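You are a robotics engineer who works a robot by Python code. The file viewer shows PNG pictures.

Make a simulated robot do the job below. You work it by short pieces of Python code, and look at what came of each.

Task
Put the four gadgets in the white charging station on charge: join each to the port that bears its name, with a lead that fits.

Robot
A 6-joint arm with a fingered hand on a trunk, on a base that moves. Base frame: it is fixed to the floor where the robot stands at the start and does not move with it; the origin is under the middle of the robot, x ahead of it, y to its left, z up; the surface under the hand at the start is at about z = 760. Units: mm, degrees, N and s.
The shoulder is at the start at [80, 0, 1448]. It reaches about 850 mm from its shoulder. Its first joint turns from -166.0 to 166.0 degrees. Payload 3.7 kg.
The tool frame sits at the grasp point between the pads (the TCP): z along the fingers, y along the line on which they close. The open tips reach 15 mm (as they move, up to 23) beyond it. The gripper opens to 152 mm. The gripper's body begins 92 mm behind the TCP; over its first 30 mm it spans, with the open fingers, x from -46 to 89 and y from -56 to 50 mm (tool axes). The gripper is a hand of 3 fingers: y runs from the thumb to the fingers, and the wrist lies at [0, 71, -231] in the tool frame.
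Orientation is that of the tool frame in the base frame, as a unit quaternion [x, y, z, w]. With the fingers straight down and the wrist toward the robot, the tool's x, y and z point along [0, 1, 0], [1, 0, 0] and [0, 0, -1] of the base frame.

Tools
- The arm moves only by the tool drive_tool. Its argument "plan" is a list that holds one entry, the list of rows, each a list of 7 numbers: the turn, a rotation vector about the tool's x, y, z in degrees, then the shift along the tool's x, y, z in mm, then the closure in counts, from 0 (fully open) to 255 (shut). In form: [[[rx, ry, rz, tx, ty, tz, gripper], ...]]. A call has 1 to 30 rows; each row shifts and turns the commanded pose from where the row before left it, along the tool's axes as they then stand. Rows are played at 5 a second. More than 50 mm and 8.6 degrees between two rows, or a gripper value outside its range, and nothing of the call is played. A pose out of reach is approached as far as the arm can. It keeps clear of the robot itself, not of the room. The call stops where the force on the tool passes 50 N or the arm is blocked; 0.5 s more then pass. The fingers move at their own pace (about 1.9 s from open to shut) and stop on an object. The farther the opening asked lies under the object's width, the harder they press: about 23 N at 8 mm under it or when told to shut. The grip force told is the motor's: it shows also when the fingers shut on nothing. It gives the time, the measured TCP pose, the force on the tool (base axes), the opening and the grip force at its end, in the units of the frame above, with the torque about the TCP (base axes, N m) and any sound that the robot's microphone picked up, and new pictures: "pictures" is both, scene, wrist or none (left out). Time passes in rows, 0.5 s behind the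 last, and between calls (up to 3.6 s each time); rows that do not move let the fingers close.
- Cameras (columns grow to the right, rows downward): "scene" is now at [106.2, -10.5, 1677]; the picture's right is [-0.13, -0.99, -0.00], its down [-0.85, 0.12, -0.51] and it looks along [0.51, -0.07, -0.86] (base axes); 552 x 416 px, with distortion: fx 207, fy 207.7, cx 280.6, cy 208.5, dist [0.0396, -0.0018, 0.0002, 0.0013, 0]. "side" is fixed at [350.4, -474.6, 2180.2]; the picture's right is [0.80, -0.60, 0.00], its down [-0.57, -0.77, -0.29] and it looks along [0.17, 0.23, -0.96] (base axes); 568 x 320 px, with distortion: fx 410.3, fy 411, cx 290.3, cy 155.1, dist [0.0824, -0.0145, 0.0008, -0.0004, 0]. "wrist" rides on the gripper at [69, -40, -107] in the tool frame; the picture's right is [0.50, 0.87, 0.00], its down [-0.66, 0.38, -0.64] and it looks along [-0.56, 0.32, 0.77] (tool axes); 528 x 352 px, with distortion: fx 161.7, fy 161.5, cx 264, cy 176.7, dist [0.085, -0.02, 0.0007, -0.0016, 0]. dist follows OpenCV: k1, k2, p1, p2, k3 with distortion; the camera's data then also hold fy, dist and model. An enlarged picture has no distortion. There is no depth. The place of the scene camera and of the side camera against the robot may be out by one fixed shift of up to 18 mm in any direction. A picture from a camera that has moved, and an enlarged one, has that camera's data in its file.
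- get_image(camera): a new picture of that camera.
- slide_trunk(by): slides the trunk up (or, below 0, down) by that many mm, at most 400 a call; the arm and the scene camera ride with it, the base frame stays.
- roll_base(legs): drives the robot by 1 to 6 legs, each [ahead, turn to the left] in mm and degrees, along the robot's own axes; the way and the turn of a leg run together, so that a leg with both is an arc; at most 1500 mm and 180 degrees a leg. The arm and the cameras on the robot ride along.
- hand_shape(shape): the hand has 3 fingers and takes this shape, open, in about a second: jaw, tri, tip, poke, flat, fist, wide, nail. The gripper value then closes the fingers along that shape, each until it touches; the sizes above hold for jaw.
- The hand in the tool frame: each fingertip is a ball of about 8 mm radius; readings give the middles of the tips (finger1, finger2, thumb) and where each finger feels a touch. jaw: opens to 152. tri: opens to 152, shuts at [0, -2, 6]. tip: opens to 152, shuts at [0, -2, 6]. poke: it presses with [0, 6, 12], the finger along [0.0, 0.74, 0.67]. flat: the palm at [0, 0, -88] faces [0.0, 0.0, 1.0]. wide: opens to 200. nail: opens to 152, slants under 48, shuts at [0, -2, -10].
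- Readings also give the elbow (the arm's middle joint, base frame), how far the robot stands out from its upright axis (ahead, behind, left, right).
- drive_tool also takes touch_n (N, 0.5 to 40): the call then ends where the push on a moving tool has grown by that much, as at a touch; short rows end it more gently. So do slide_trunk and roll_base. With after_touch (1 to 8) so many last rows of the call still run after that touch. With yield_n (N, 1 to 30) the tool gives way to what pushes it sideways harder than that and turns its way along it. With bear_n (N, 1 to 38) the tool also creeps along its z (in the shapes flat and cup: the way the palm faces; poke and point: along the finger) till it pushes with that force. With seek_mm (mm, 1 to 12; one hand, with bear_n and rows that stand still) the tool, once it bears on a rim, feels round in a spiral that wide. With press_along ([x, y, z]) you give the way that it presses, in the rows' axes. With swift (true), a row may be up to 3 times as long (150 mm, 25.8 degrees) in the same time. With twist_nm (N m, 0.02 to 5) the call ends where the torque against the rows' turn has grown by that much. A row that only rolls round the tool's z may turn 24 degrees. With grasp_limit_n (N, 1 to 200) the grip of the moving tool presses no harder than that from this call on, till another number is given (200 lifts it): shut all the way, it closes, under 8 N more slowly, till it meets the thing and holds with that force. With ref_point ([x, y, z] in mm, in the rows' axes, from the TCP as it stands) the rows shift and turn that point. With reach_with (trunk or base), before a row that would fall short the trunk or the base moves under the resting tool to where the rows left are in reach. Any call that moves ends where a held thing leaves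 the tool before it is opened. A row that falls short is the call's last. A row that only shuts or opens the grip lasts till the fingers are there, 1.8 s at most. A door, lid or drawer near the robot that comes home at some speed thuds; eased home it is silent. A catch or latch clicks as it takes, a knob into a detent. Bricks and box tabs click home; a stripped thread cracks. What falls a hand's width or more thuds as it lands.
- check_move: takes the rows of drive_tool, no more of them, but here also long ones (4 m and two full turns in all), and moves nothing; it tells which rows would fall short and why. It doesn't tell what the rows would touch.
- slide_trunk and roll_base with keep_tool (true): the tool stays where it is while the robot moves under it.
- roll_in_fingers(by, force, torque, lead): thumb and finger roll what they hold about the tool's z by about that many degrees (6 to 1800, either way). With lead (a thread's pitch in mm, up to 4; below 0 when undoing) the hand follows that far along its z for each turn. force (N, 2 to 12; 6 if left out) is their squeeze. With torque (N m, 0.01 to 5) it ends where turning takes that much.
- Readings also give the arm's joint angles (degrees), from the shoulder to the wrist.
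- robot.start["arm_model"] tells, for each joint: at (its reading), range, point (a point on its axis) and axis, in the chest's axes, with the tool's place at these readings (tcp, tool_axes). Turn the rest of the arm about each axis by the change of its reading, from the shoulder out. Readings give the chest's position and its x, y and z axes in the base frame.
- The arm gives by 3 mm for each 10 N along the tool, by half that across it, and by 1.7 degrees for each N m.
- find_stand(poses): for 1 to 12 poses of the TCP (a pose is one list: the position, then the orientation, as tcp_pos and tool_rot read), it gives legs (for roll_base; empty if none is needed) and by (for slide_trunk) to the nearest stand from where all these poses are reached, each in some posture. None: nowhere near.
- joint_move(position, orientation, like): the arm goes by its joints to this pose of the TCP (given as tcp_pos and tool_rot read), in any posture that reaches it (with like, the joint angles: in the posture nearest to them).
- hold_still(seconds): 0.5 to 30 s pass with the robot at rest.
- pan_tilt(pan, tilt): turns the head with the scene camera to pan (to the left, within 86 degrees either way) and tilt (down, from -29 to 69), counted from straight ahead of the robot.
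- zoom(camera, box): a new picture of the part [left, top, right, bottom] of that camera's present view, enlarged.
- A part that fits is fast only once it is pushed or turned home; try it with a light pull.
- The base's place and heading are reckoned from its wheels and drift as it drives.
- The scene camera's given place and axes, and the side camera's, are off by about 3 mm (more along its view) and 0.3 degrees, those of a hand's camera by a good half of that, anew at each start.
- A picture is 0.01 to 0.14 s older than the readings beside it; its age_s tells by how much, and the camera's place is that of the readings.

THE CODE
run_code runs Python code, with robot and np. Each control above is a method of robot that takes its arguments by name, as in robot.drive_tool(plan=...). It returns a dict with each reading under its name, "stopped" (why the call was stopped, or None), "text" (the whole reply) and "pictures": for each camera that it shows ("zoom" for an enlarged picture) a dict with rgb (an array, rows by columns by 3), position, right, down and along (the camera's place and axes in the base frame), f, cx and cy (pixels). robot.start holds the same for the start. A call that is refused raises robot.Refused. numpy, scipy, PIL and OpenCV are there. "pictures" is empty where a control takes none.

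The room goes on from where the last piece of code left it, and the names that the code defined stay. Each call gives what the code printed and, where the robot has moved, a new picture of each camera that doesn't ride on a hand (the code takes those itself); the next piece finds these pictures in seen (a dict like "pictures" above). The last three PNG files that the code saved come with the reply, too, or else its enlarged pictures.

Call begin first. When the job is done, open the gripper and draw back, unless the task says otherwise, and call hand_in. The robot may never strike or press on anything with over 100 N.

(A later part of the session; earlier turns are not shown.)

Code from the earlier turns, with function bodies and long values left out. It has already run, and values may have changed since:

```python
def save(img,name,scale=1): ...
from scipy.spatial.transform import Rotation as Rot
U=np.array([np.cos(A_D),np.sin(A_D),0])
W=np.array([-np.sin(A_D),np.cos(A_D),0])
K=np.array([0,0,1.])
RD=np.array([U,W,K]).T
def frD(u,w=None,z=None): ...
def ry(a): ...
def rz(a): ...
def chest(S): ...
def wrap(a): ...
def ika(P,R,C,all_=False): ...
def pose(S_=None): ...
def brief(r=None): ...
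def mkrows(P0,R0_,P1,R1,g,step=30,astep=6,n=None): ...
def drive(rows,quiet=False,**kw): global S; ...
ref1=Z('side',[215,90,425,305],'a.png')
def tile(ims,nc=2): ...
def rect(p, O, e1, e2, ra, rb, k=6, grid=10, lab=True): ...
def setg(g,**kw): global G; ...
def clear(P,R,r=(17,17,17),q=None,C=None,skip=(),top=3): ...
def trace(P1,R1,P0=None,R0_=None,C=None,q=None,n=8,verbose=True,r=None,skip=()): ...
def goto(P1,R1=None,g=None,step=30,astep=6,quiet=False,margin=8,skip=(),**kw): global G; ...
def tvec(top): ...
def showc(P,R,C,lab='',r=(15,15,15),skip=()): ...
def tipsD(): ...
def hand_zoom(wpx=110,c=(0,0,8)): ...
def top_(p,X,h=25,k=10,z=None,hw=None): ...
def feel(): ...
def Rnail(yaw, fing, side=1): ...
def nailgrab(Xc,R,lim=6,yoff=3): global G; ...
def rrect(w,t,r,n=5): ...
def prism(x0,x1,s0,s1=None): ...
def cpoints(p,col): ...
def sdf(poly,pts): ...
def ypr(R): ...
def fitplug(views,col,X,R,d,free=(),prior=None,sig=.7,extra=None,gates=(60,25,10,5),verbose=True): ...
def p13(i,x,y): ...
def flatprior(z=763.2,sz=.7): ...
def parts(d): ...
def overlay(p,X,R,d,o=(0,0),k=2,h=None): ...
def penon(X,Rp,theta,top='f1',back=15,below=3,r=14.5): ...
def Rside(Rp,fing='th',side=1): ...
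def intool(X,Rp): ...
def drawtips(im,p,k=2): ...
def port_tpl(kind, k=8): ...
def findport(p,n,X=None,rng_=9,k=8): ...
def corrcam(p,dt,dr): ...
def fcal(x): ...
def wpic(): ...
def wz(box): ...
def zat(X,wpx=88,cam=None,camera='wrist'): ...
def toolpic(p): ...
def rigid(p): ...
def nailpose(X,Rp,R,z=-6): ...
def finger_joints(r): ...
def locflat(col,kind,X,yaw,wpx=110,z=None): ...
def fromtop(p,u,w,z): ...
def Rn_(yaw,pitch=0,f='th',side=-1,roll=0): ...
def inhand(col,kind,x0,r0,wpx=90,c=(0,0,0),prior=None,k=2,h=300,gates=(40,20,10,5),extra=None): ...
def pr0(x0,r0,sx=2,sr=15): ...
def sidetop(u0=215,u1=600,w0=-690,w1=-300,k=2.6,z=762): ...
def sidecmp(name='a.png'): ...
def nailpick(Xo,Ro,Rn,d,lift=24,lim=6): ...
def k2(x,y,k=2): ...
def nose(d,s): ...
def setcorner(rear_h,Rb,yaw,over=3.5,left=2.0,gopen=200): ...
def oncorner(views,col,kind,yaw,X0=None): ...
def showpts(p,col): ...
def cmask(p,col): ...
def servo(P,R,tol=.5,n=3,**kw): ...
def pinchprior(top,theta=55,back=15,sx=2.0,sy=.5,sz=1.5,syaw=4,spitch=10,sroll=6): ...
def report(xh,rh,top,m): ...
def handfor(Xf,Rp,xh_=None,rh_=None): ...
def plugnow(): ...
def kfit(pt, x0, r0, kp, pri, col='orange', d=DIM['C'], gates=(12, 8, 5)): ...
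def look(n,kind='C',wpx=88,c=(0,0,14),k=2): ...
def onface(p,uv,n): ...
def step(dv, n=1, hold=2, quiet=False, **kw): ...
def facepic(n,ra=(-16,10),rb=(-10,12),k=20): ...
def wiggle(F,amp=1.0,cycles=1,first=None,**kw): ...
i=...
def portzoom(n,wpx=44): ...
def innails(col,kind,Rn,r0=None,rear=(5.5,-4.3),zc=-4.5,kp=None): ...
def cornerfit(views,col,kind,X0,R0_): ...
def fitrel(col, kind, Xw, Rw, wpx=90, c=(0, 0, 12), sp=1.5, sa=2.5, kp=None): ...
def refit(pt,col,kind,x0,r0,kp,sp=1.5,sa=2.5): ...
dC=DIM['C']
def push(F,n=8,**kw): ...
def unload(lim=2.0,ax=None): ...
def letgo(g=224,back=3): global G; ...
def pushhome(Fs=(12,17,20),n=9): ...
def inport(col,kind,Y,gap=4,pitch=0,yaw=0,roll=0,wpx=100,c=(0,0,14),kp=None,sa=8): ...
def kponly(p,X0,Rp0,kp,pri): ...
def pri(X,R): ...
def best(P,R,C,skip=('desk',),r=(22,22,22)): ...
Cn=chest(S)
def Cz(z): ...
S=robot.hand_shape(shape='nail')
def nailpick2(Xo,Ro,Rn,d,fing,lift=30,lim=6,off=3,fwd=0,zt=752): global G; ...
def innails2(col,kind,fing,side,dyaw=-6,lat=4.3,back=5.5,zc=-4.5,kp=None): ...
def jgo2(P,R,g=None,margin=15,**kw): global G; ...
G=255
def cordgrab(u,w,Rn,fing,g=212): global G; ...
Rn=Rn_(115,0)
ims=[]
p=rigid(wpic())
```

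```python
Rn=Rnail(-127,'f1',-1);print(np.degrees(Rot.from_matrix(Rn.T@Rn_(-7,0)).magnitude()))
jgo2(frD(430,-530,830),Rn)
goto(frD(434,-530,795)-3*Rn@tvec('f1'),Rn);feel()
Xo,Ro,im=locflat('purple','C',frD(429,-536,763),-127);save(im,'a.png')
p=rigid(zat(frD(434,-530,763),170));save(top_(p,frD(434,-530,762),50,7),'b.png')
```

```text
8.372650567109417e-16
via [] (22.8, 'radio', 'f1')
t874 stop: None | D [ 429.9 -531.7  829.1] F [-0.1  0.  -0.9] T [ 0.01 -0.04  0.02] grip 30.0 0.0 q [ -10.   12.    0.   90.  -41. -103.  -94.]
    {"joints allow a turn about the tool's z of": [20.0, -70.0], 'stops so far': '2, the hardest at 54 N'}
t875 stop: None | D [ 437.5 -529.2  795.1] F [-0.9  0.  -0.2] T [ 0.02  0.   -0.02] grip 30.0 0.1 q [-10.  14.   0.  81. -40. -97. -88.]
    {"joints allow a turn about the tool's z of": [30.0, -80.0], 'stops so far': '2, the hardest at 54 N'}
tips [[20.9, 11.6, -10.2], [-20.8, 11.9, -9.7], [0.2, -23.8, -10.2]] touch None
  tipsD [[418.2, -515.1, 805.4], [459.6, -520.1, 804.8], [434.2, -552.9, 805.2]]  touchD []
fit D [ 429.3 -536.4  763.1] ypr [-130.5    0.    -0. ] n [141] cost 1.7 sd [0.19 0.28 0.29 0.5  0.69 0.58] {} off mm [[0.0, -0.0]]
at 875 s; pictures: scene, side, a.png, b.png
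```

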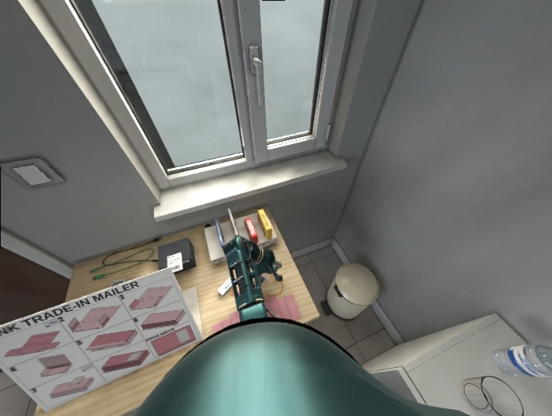

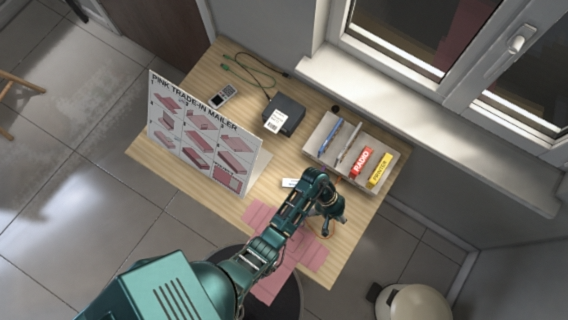

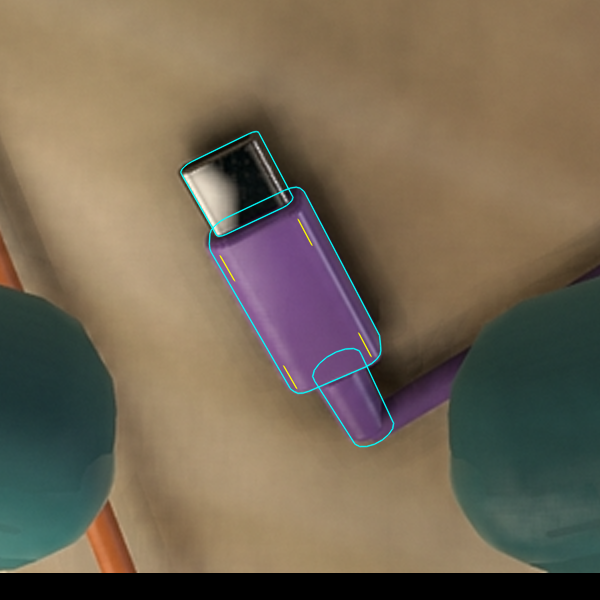

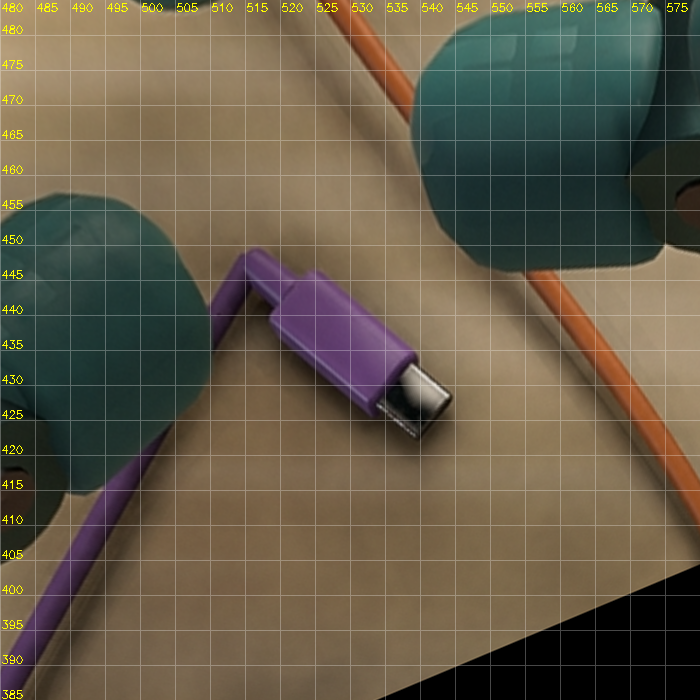

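```python
setg(210);Rn=Rnail(-129,'f1',-1)
i0=nailpick2(Xo,Ro,Rn,dC,'f1',lift=20)
xn,rn,im=innails2('purple','C','f1',-1,-3);save(im,'a.png');save(i0,'b.png',1.5)
```

```text
t880 stop: stopped in row 13: the force on the tool changed by as much as was asked; the commanded pose now lies on the row's line, as far along as the tool got | D [ 436.5 -532.2  758.5] F [-0.1 -0.6  2.1] T [-0.03 -0.02 -0.01] grip 26.2 0.2 q [-10.  15.   0.  71. -40. -91. -82.]
    {"joints allow a turn about the tool's z of": [260.0, -80.0], 'stops so far': '2, the hardest at 54 N', 'stopped in row 13': "the force on the tool changed by as much as was asked; the commanded pose now lies on the row's line, as far along as the tool got"}
tips [[18.0, 10.4, -9.7], [-19.0, 10.7, -9.9], [0.2, -21.4, -9.3]] touch None
  tipsD [[420.3, -519.2, 768.2], [456.9, -524.5, 768.4], [433.0, -553.3, 767.8]]  touchD []
t884 stop: None | D [ 435.9 -532.3  777.5] F [ 0.4  0.9 -0.2] T [ 0.    0.01 -0.01] grip 11.5 5.9 q [-10.  14.   0.  76. -40. -95. -85.]
    {'touch': [[7.7, 4.2, -6.6], [-5.9, 7.4, -4.4], [3.9, -9.5, -3.4]], "joints allow a turn about the tool's z of": [50.0, -80.0], 'stops so far': '2, the hardest at 54 N'}
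tips [[11.6, 7.3, -9.8], [-13.3, 7.0, -9.6], [0.3, -13.5, -10.0]] touch [[7.7, 4.2, -6.6], [-5.9, 7.4, -4.4], [3.9, -9.5, -3.4]]
  tipsD [[425.5, -523.3, 787.3], [450.1, -527.4, 787.1], [433.6, -545.6, 787.5]]  touchD [[428.9, -527.0, 784.1], [442.9, -525.9, 781.9], [430.6, -541.1, 780.9]]
in hand: front [ 4.32 -1.85 -4.55] f [ 0.52 -0.85 -0.01] l [-0.85 -0.52 -0.02]
rear tool [-5.4  14.01 -4.43] rear (f,l,n) [-14.83  -2.33   4.43] ypr rel [-1.5   0.35  0.89]
at 884 s; pictures: scene, side, a.png, b.png
```

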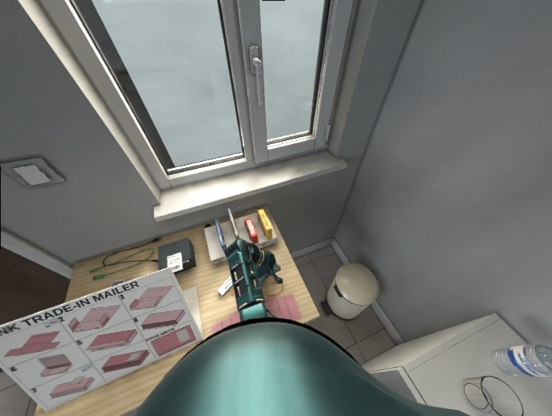

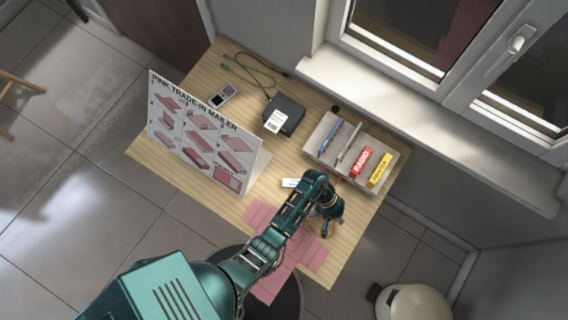

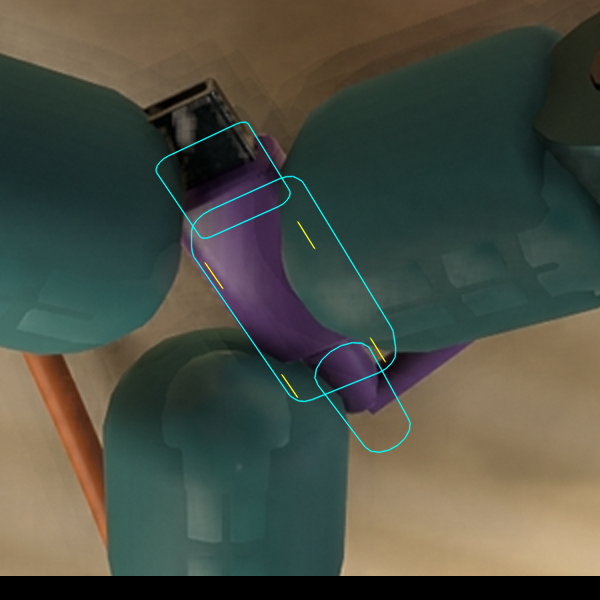

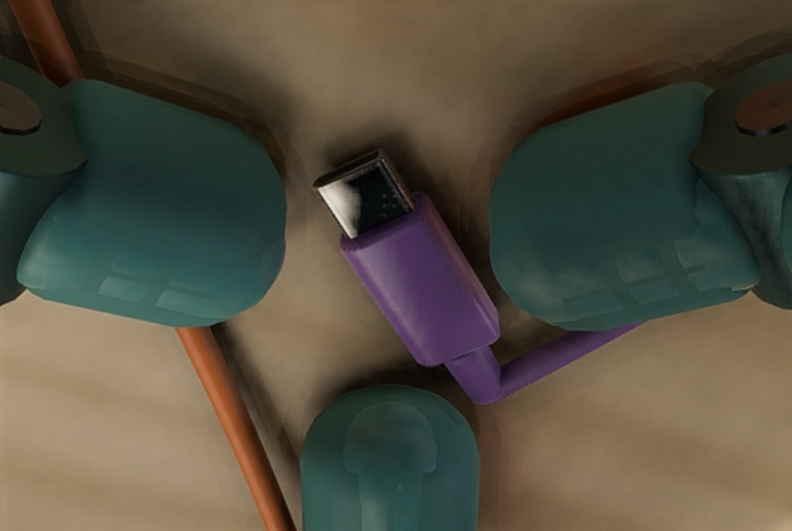

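```python
print(best(frD(450,-490,762),Rn_(-25,0),Cn)[1:],best(frD(450,-490,795),Rn_(-25,0),Cn)[1:],best(frD(450,-490,762),Rn_(95,0),Cn)[1:])
def laydown(u,w,R,g=208,up=30):
    goto(frD(u,w,775),R,step=8,astep=5,margin=0,skip=('desk',),quiet=True)
    goto(frD(u,w,763),R,step=4,margin=0,skip=('desk',),touch_n=2,quiet=True)
    goto(frD(u,w,754),R,step=1,margin=0,skip=('desk',),touch_n=1.5,quiet=True)
    setg(g,grasp_limit_n=200);drive([[0,0,0,0,0,0,G]]*3,True)
    i=hand_zoom(150,(0,0,0))['rgb']
    step(8*K,3,0,True);step(up*K,3,1,True);return i
i=laydown(452,-490,Rn_(95,0));save(i,'b.png',1.5)
Rn=Rn_(-25,0)
goto(frD(450,-490,800),Rn,astep=7);feel()
p=rigid(zat(frD(450,-490,763),200));save(top_(p,frD(450,-490,762),50,7),'a.png')
```

```text
(13, (25.9, 'o1', 'f2'), array([ -15.,   21.,    0.,   62.,  -35., -102.,  -63.])) (7, (42.5, 'reader', 'f2'), array([ -15.,   20.,    0.,   71.,  -37., -108.,  -68.])) (9, (25.9, 'o1', 'th'), array([ -3.,   3.,   0.,  87.,  11., -51., 163.]))
   0.12 [-10.  11.   0.  79. -40. -87. -94.] 28 [ 171. -453. 1040.] [ 433. -456. 1008.] [(51.3, 'o1', 'f2'), (64.4, 'p1', 'f2')]
   0.25 [ -11.    9.    0.   83.  -38.  -80. -105.] 35 [ 156. -452. 1036.] [ 419. -454. 1007.] [(59.6, 'o1', 'f2'), (61.1, 'p1', 'f2')]
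   0.38 [ -11.    7.    0.   85.  -35.  -72. -116.] 43 [ 144. -452. 1033.] [ 406. -455. 1007.] [(51.2, 'ear', 'f2'), (63.9, 'p1', 'f2')]
   0.5 [ -10.    5.    0.   88.  -30.  -65. -128.] 44 [ 133. -453. 1030.] [ 396. -459. 1007.] [(41.9, 'ear', 'f2'), (61.9, 'o1', 'th')]
   0.62 [  -9.    3.    0.   89.  -23.  -59. -143.] 29 [ 124. -454. 1029.] [ 387. -466. 1007.] [(36.7, 'ear', 'f2'), (48.4, 'o1', 'th')]
   0.75 [  -7.    3.    0.   90.  -13.  -55. -160.] 12 [ 120. -455. 1028.] [ 382. -475. 1006.] [(35.9, 'ear', 'f2'), (38.0, 'o1', 'th')]
   0.88 [  -5.    2.    0.   90.   -1.  -53. -178.] -6 [ 118. -457. 1028.] [ 380. -485. 1006.] [(33.5, 'o1', 'th'), (37.7, 'ear', 'f2')]
   1.0 [ -3.   3.   0.  90.  10. -54. 164.] 8 [ 121. -459. 1028.] [ 382. -496. 1006.] [(34.8, 'o1', 'th'), (40.6, 'ear', 'f2')]
Traceback (most recent call last):
  File "code190", line 9, in <module>
    i=laydown(452,-490,Rn_(95,0));save(i,'b.png',1.5)
  File "code190", line 3, in laydown
    goto(frD(u,w,775),R,step=8,astep=5,margin=0,skip=('desk',),quiet=True)
    ~~~~^^^^^^^^^^^^^^^^^^^^^^^^^^^^^^^^^^^^^^^^^^^^^^^^^^^^^^^^^^^^^^^^^^
  File "code26", line 29, in goto
    trace(P1,R1,skip=skip); raise Exception('refused path: joint margin %s clearance %s'%(m,c))
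                            ^^^^^^^^^^^^^^^^^^^^^^^^^^^^^^^^^^^^^^^^^^^^^^^^^^^^^^^^^^^^^^^^^^^
Exception: refused path: joint margin -6.600792894345261 clearance (32.9, 'o1', 'th')
at 884 s; pictures: none, as the robot has not moved
```

```python
for u,w in ((450,-490),(440,-510),(430,-520),(470,-490)):
    print(u,w,[best(frD(u,w,762),Rn_(y,0),Cn)[1:2] for y in (72,76,80,84)],[(y,best(frD(u,w,762),Rn_(y,0),Cn)[1:2],best(frD(u,w,785),Rn_(y,0),Cn)[1:2]) for y in (-30,-36,-42)])
```

```text
450 -490 [(11,), (5,), (), ()] [(-30, (11,), (6,)), (-36, (9,), (4,)), (-42, (7,), (2,))]
440 -510 [(6,), (), (), ()] [(-30, (11,), (7,)), (-36, (9,), (4,)), (-42, (7,), (2,))]
430 -520 [(3,), (), (), ()] [(-30, (11,), (7,)), (-36, (9,), (4,)), (-42, (7,), (2,))]
470 -490 [(11,), (5,), (), ()] [(-30, (14,), (9,)), (-36, (12,), (7,)), (-42, (11,), (5,))]
at 884 s; pictures: none, as the robot has not moved
```

```python
i=laydown(458,-485,Rn_(75,0));save(i,'b.png',1.5)
Rn=Rn_(-38,0)
goto(frD(456,-485,790),Rn,astep=7);feel()
p=rigid(zat(frD(456,-485,763),200));save(top_(p,frD(456,-485,762),50,7),'a.png')
```

```text
t891 stop: stopped in row 8: the force on the tool changed by as much as was asked; the commanded pose now lies on the row's line, as far along as the tool got | D [ 458.1 -485.6  757.5] F [ 0.3 -0.1  0. ] T [ 0.03  0.02 -0.01] grip 11.5 5.4 q [  -8.    4.    0.   85.  -10.  -50. -164.]
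    {'touch': [[7.6, 3.1, -4.0], [-5.9, 7.9, -3.4], [3.6, -8.5, -4.4]], "joints allow a turn about the tool's z of": [340.0, 0.0], 'stops so far': '2, the hardest at 54 N', 'stopped in row 8': "the force on the tool changed by as much as was asked; the commanded pose now lies on the row's line, as far along as the tool got"}
t898 stop: None | D [ 456.7 -484.5  787.4] F [ 0.2  0.3 -0.4] T [ 0.02  0.02 -0.01] grip 27.7 0.2 q [ -14.   24.    0.   62.  -32. -112.  -54.]
    {"joints allow a turn about the tool's z of": [10.0, -110.0], 'stops so far': '2, the hardest at 54 N'}
tips [[19.1, 10.9, -10.3], [-19.3, 10.7, -10.1], [-0.3, -21.9, -9.5]] touch None
  tipsD [[448.4, -464.1, 797.7], [478.5, -488.1, 797.4], [443.4, -501.9, 796.9]]  touchD []
at 898 s; pictures: scene, side, b.png, a.png
```

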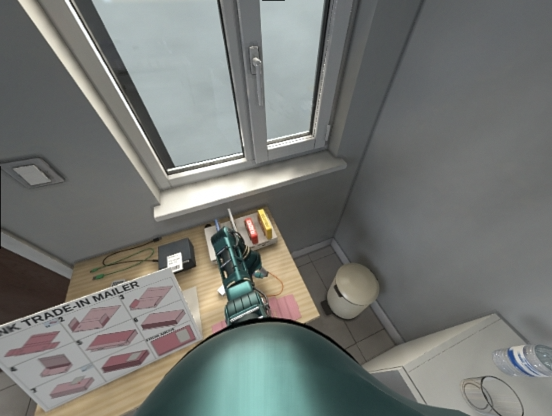

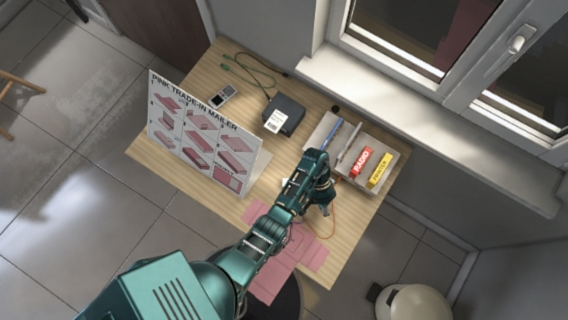

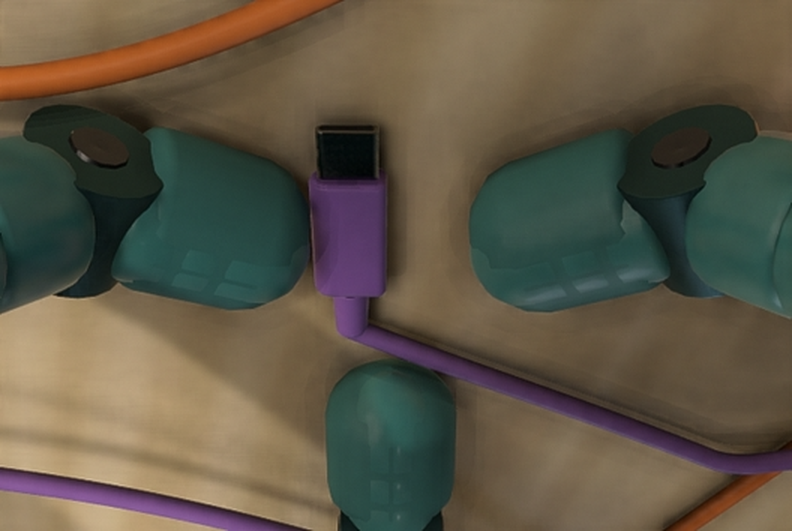

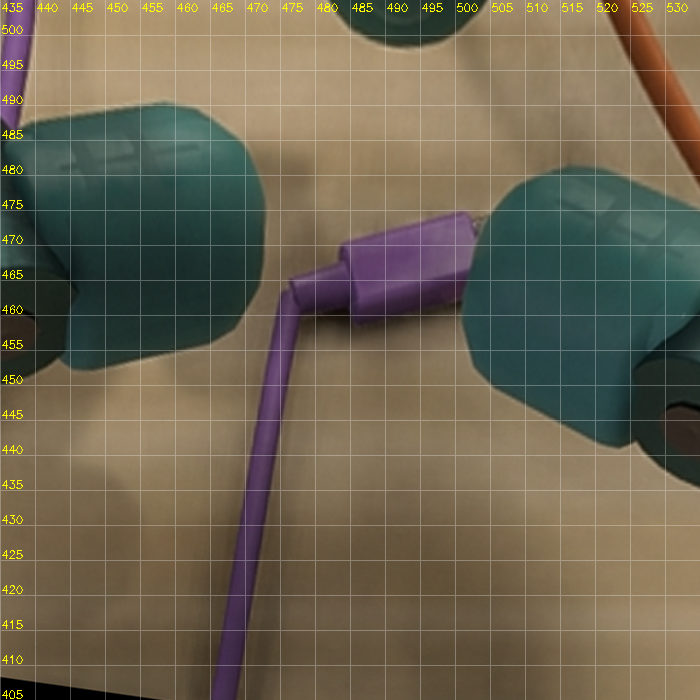

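```python
Xo,Ro,im=locflat('purple','C',frD(470,-502,763),-76);save(im,'a.png')
def pathcheck(pts,q=None,C=None,r=(14,14,14),skip=()):
    C=C or chest(S);q=np.array(S['joint angles']) if q is None else q;mm=999;cm=(999,);out=[]
    for P_,R_ in pts:
        ss=ika(P_,R_,C,True)
        if not ss: return -99,cm,out
        qn,m=min(ss,key=lambda s:np.abs(wrap(s[0]-q)).sum());
        if np.abs(qn-q).max()>60 and out: m=-50
        q=qn;mm=min(mm,m);cm=min(cm,clear(P_,R_,r,q,C,skip)[0]);out.append(q.round())
    return round(mm,1),cm,out
def turnpath(y0,y1,A,B,tilt=25,up=25,n=40):
    return [(A+(B-A)*t+up*np.sin(np.pi*t)*K,RD@ry(-tilt*np.sin(np.pi*t)**2)@RD.T@Rn_(y0+(y1-y0)*t,0)) for t in np.linspace(0,1,n+1)]
for tl in (20,30):
    m,c,o=pathcheck(turnpath(44,-180,frD(455,-490,795),frD(420,-460,795),tl));print(tl,m,c,o[::8])
print(best(frD(455,-412,781),Rn_(185,0),Cn,('ear',)),best(frD(455,-412,840),Rn_(185,0),Cn,('ear',)))
```

```text
fit D [ 468.2 -502.6  763. ] ypr [-76.7   0.1  -0.1] n [143] cost 4.8 sd [0.29 0.24 0.3  0.5  0.7  0.86] {} off mm [[-0.0, -0.0]]
20 -10.5 (37.0, 'desk', 'f1') [array([ -13.,    6.,    0.,   90.,  -31.,  -70., -128.]), array([-17.,   9.,   0.,  89., -41., -95., -85.]), array([ -15.,    9.,    0.,   93.,  -28., -114.,  -45.]), array([  -8.,   11.,    0.,   92.,   -1., -124.,   -3.]), array([  -2.,   15.,    0.,   83.,   27., -122.,   43.]), array([   1.,   10.,    0.,   85.,   40., -102.,   83.])]
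30 -6.3 (37.0, 'desk', 'f1') [array([ -13.,    6.,    0.,   90.,  -31.,  -70., -128.]), array([-18.,   7.,   0.,  92., -41., -93., -83.]), array([ -15.,    2.,    0.,   99.,  -27., -106.,  -40.]), array([  -8.,    4.,    0.,   99.,   -1., -116.,   -4.]), array([  -1.,   12.,    0.,   86.,   27., -120.,   42.]), array([   1.,   10.,    0.,   85.,   40., -102.,   83.])]
(np.float64(19.23830968922165), 19, (23.0, 'desk', 'f1'), array([ -7.,  17.,   0.,  73.,  40., -96.,  82.])) (np.float64(9.321813123415765), 9, (46.9, 'phone', 'f1'), array([  -7.,   16.,    0.,   86.,   41., -106.,   91.]))
at 898 s; pictures: a.png
```

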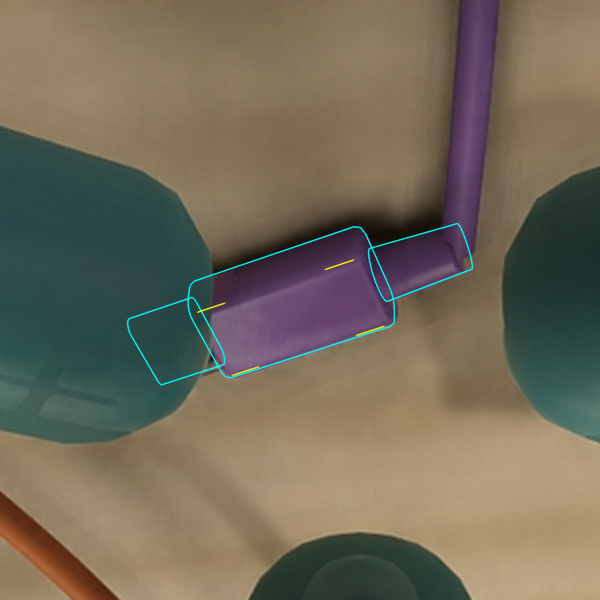

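```python
def turnpath(y0,y1,A,B,tilt=25,up=25,n=40,pw=1.0,bul=0):
    return [(A+(B-A)*t+(up*K+bul*U)*np.sin(np.pi*t),RD@ry(-tilt*np.sin(np.pi*t)**pw)@RD.T@Rn_(y0+(y1-y0)*t,0)) for t in np.linspace(0,1,n+1)]
for tl,pw,bul,up in ((30,1,20,10),(35,1,20,10),(40,1,20,15),(40,.8,30,15),(45,.8,30,15)):
    m,c,o=pathcheck(turnpath(44,-180,frD(465,-490,790),frD(440,-460,795),tl,up,40,pw,bul));print(tl,pw,bul,m,c)
```

```text
30 1 20 2.6 (26.1, 'ear', 'th')
35 1 20 5.3 (25.4, 'desk', 'th')
40 1 20 7.1 (26.1, 'ear', 'th')
40 0.8 30 9.6 (26.1, 'ear', 'th')
45 0.8 30 12.0 (24.0, 'desk', 'th')
at 898 s; pictures: none, as the robot has not moved
```

```python
Rn=Rnail(-76,'f1',-1)
goto(frD(468,-493,792),Rn,g=208,astep=7,quiet=True)
Xo,Ro,im=locflat('purple','C',Xo,-76)
i0=nailpick2(Xo,Ro,Rn,dC,'f1',lift=28,fwd=-1.5)
pz=hand_zoom(110,(0,0,0));pt=toolpic(pz);save(pz['rgb'],'a.png',2);save(i0,'b.png',1.5)
```

```text
fit D [ 469.8 -501.8  763. ] ypr [-75.4   0.2   0. ] n [135] cost 4.7 sd [0.24 0.35 0.3  0.5  0.69 0.82] {} off mm [[0.0, -0.0]]
t906 stop: stopped in row 13: the force on the tool changed by as much as was asked; the commanded pose now lies on the row's line, as far along as the tool got | D [ 470.  -491.8  758.8] F [ 0.3 -0.   1.6] T [-0.01 -0.04  0.01] grip 28.3 0.1 q [ -13.   10.    0.   78.  -32.  -62. -124.]
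    {'touch': [None, None, [1.3, -22.4, -0.5]], "joints allow a turn about the tool's z of": [310.0, -30.0], 'stops so far': '2, the hardest at 54 N', 'stopped in row 13': "the force on the tool changed by as much as was asked; the commanded pose now lies on the row's line, as far along as the tool got"}
tips [[19.1, 10.9, -10.3], [-19.3, 10.7, -10.1], [-0.3, -21.9, -9.5]] touch [None, None, [1.3, -22.4, -0.5]]
  tipsD [[448.6, -497.3, 769.0], [476.4, -470.7, 769.0], [485.4, -507.4, 768.3]]  touchD [None, None, [484.6, -508.8, 759.3]]
t909 stop: None | D [ 471.3 -493.4  787.4] F [ 0.1  0.5 -0.1] T [-0.02 -0.02 -0.02] grip 9.5 5.7 q [ -13.    9.    0.   85.  -31.  -68. -127.]
    {'touch': [[6.6, 2.6, -5.0], [-6.2, 7.1, -3.8], [3.8, -9.0, -3.5]], "joints allow a turn about the tool's z of": [100.0, -30.0], 'stops so far': '2, the hardest at 54 N'}
tips [[12.2, 6.3, -8.2], [-11.8, 7.6, -9.3], [-0.4, -14.0, -9.3]] touch [[6.6, 2.6, -5.0], [-6.2, 7.1, -3.8], [3.8, -9.0, -3.5]]
  tipsD [[458.2, -497.3, 795.6], [474.6, -479.7, 796.7], [481.3, -503.2, 796.7]]  touchD [[464.8, -496.1, 792.4], [470.9, -483.9, 791.2], [474.8, -502.5, 790.9]]
at 909 s; pictures: scene, side, a.png, b.png
```

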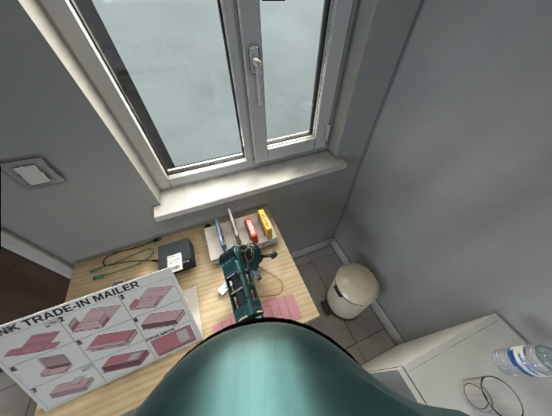

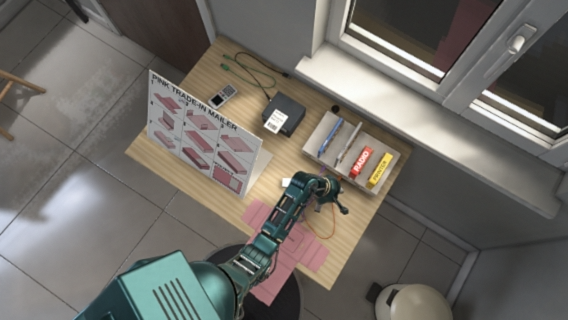

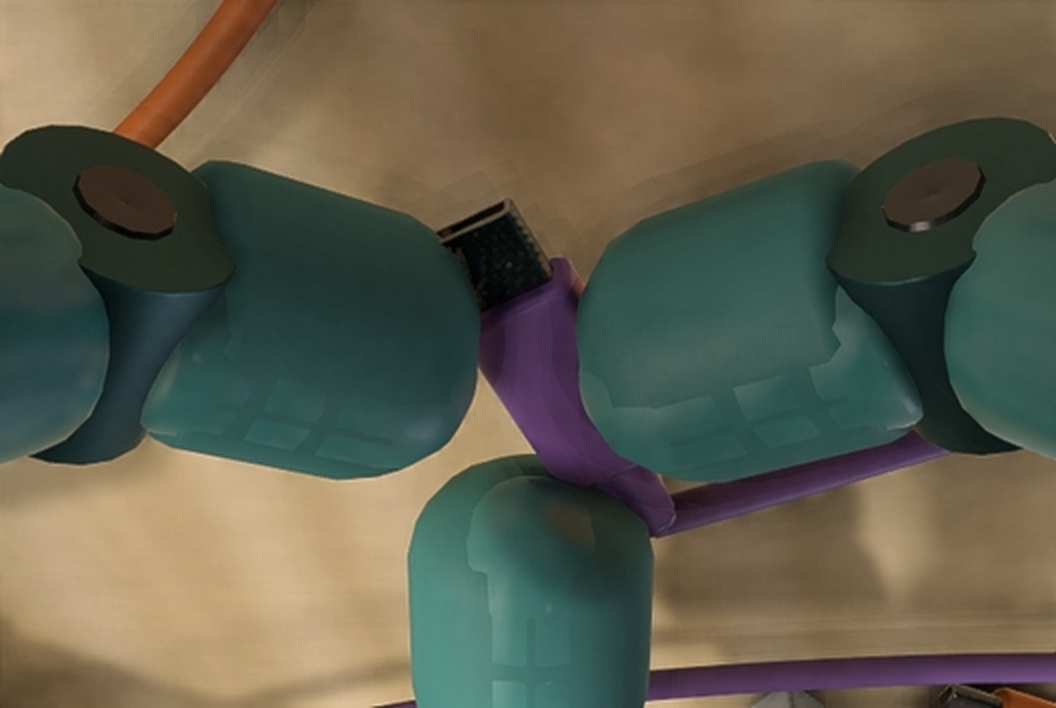

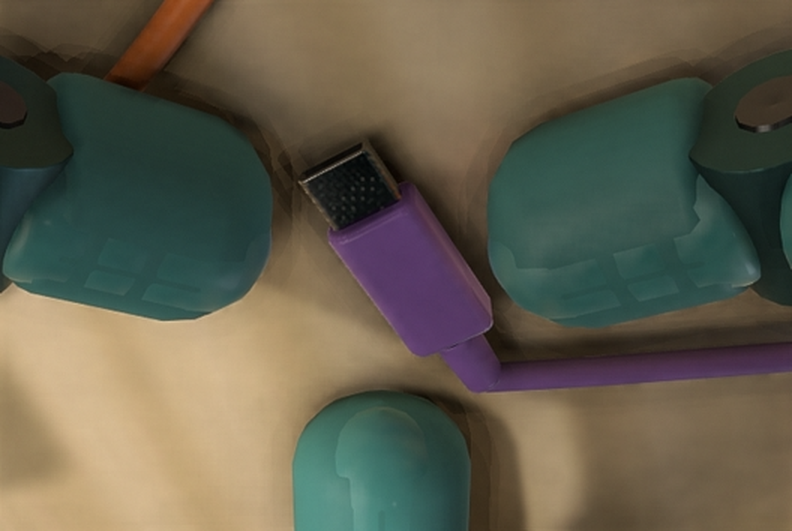

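```python
def follow(pts,quiet=True,**kw):
    P0_,R0_=pose();rows=[]
    for P_,R_ in pts: rows+=mkrows(P0_,R0_,P_,R_,G,40,8);P0_,R0_=P_,R_
    return drive(rows,quiet,**kw)
pts=turnpath(44,-180,frD(468,-490,805),frD(440,-460,805),45,25,40,.8,25);print(pathcheck(pts)[:2])
assert pathcheck(pts)[0]>2 and pathcheck(pts)[1][0]>10
goto(*pts[0],quiet=True);ims=[]
for k in range(4):
    follow(pts[1+10*k:11+10*k]);ims.append(hand_zoom(260,(0,0,0))['rgb'])
    if S['stopped']: break
brief();save(tile(ims),'a.png',1.2)
```

```text
(np.float64(9.0), (34.9, 'ear', 'th'))
t920 stop: None | D [ 437.4 -459.7  806. ] F [-0.6 -0.5  0.2] T [0.02 0.02 0.05] grip 9.4 6.1 q [   1.   13.    0.   83.   40. -102.   85.]
    {'touch': [[7.5, 3.0, -3.1], [-6.4, 7.5, -2.6], [3.5, -8.7, -3.2]], "joints allow a turn about the tool's z of": [80.0, -20.0], 'stops so far': '2, the hardest at 54 N'}
at 920 s; pictures: scene, side, a.png
```

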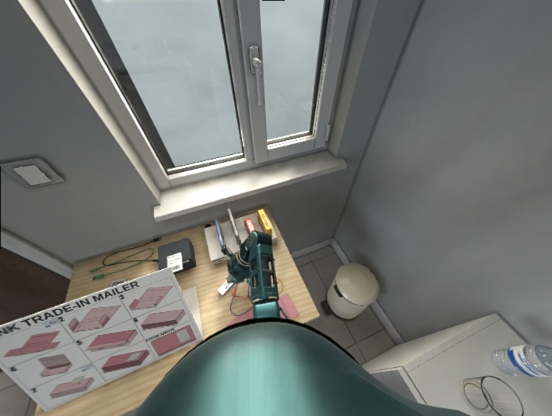

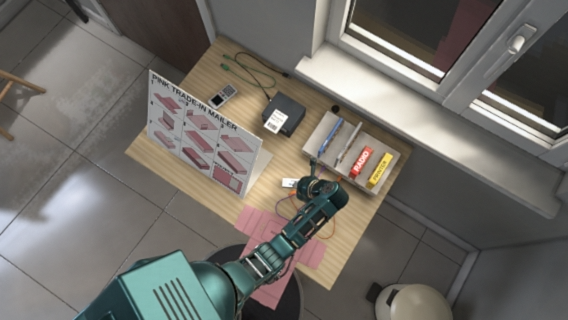

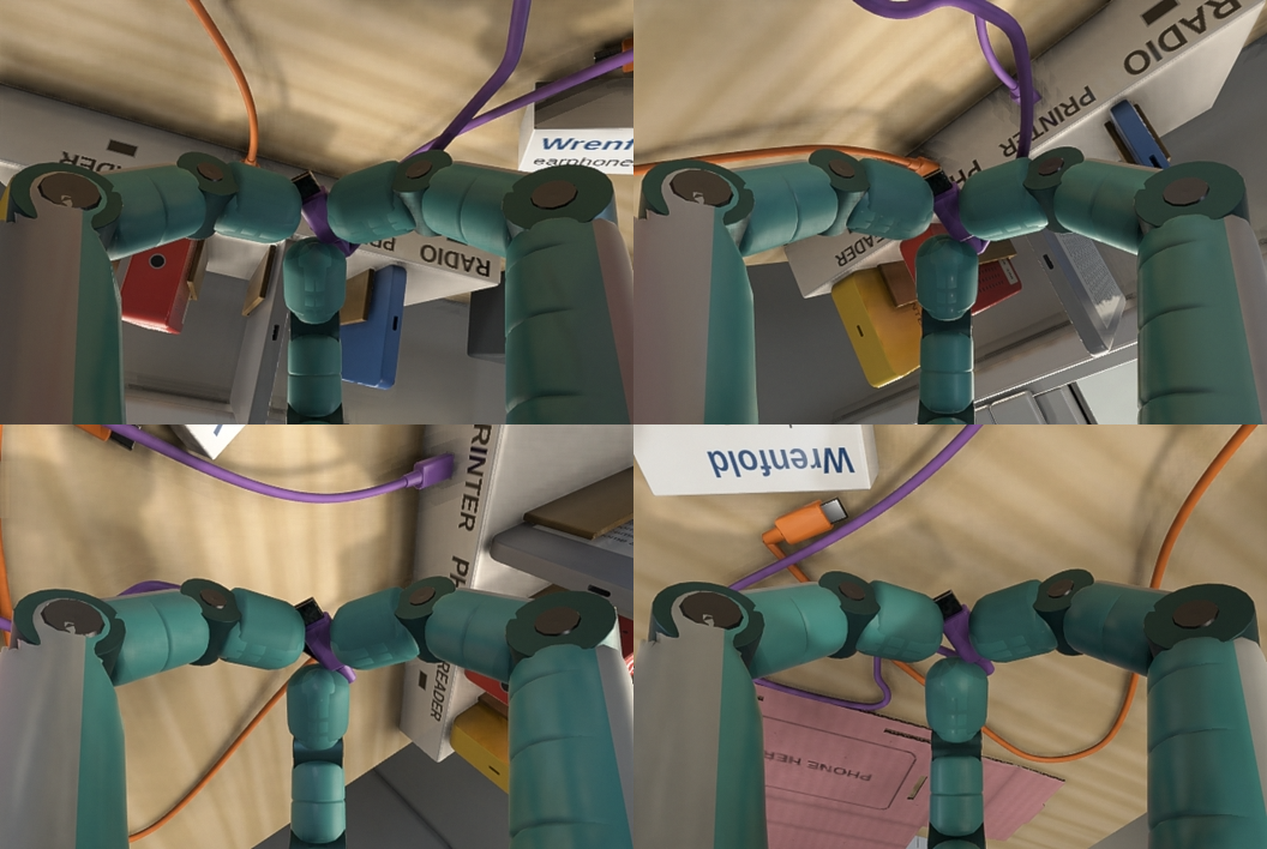

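```python
def tilt(az,a): return RD@rz(az)@ry(-a)@rz(-az)@RD.T
Rh=tilt(20,30)@Rn_(185,0)
print(trace(frD(410,-470,900),Rh,verbose=False))
goto(frD(410,-470,900),Rh,step=15,astep=4)
drive([[0,0,0,0,0,0,G]]*3,True)
save(hand_zoom(260,(0,0,0))['rgb'],'a.png',2);save(zat(frD(410,-470,830),110,camera='side')['rgb'],'b.png',1.5)
```

```text
(np.float64(6.492396939342825), (50.0, 'ear', 'th'))
t922 stop: None | D [ 409.4 -470.6  901.3] F [ 0.4  0.4 -0.4] T [-0.02 -0.03 -0.02] grip 9.4 6.0 q [  17.   -3.    0.  115.   59. -109.   68.]
    {'touch': [[8.2, 2.6, -2.7], [-5.8, 7.8, -2.6], [3.6, -9.3, -1.6]], "joints allow a turn about the tool's z of": [100.0, -10.0], 'heard': 'thud, thud', 'stops so far': '2, the hardest at 54 N'}
at 923 s; pictures: scene, side, a.png, b.png
```

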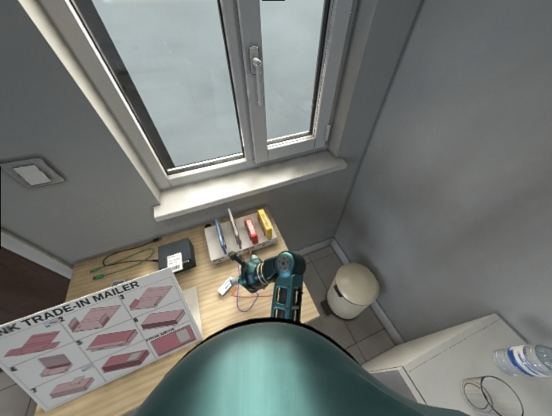

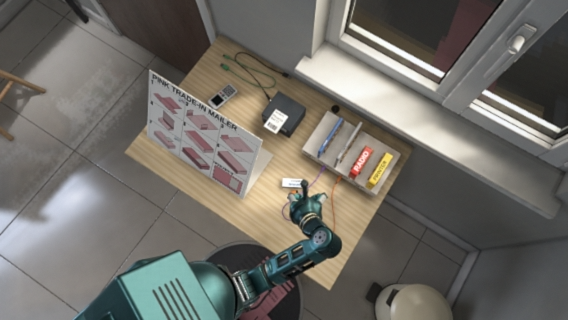

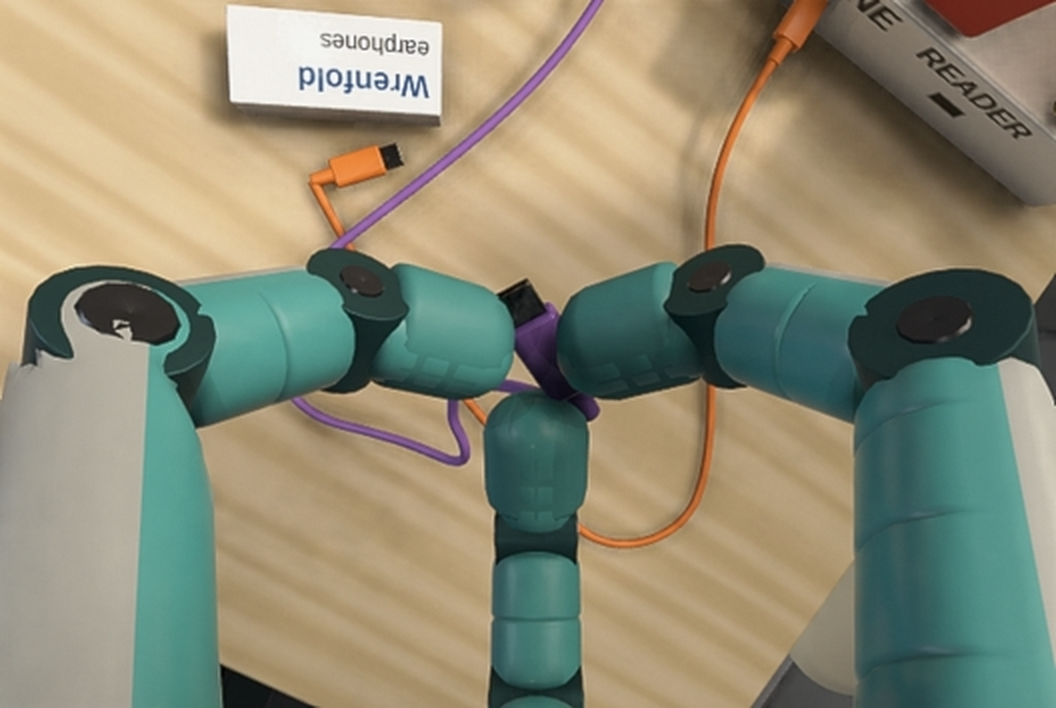

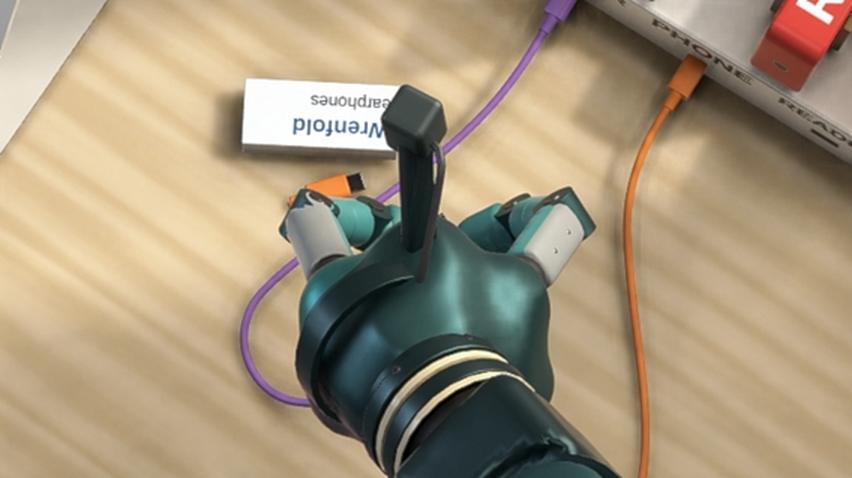

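```python
z=robot.zoom(camera='side',box=[180,200,380,320])['pictures']['zoom'];save(z['rgb'],'a.png',2)
save(wpic()['rgb'],'b.png',2)
save(ref1['rgb'],'c.png',1.5)
```

```text
at 923 s; pictures: a.png, b.png, c.png
```

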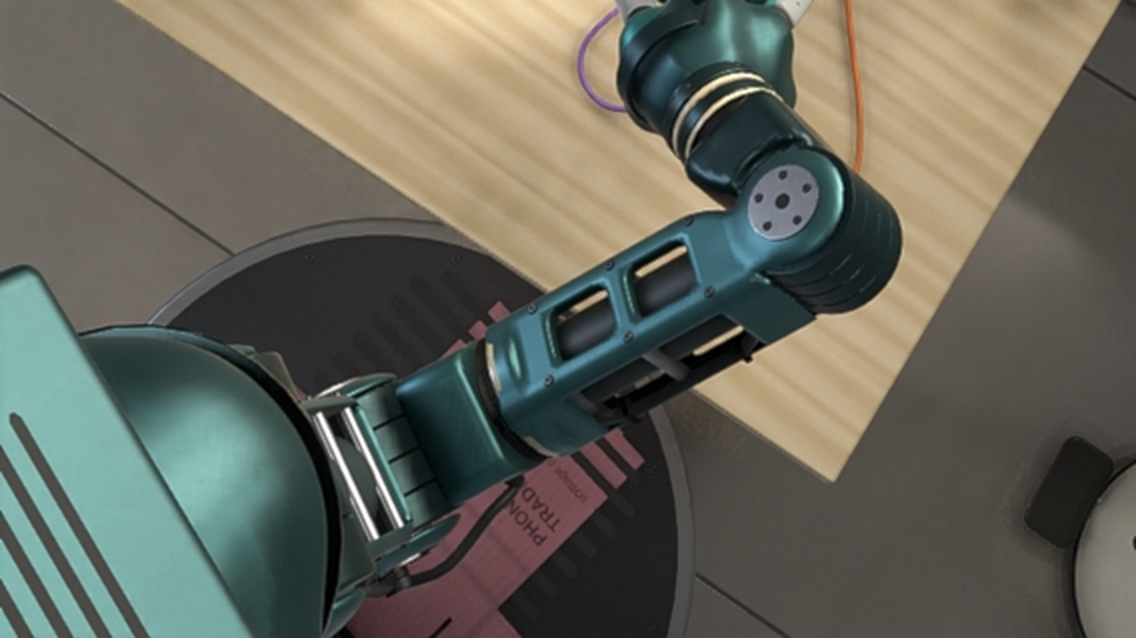

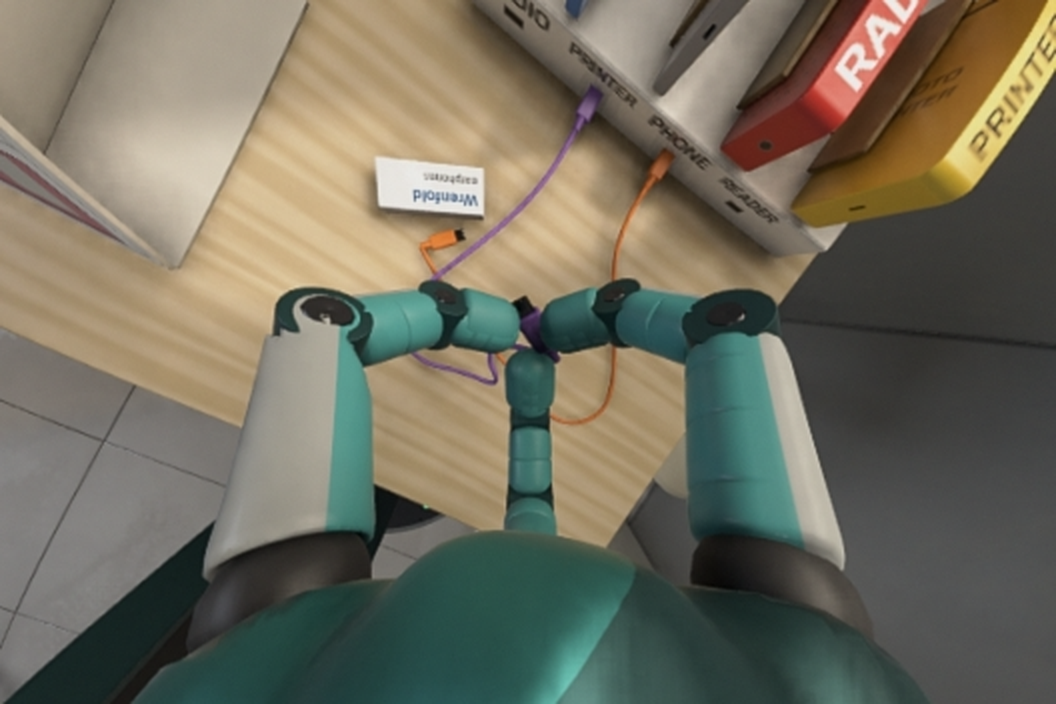

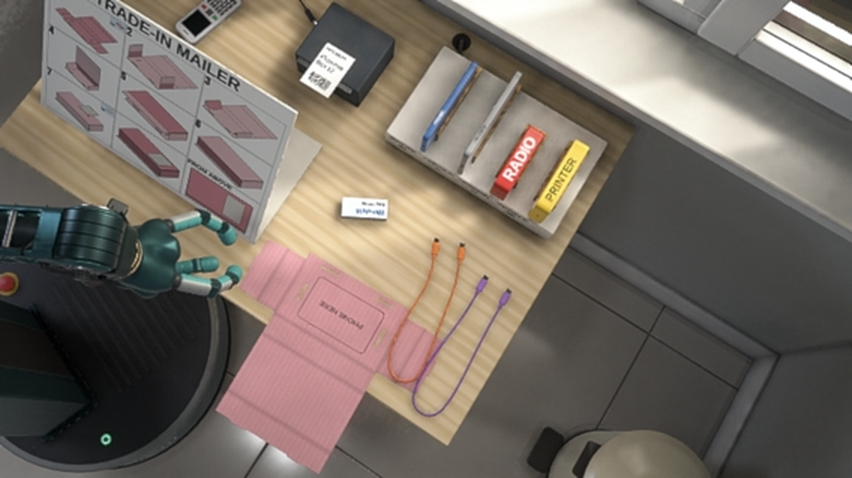

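```python
goto(frD(385,-490,800),Rn_(165,0),step=12,astep=4,quiet=True)
goto(frD(455,-485,780),Rn_(160,0),step=10,astep=4,quiet=True)
i=laydown(450,-485,Rn_(160,0),g=200,up=50);save(i,'b.png',1.5)
p=rigid(wpic());save(rect(p,frD(0,0,762),-W,U,(340,660),(260,570),3,20),'a.png')
```

```text
t930 stop: stopped in row 5: the force on the tool changed by as much as was asked; the commanded pose now lies on the row's line, as far along as the tool got | D [ 447.5 -485.6  762. ] F [ 0.3 -0.3  1.3] T [0.01 0.04 0.03] grip 9.2 5.8 q [  4.  13.   0.  74.  40. -85.  91.]
    {'touch': [[6.9, 4.0, -3.6], [-6.0, 7.0, -2.9], [4.9, -8.6, -5.0]], "joints allow a turn about the tool's z of": [70.0, -280.0], 'stops so far': '2, the hardest at 54 N', 'stopped in row 5': "the force on the tool changed by as much as was asked; the commanded pose now lies on the row's line, as far along as the tool got"}
at 934 s; pictures: scene, side, b.png, a.png
```

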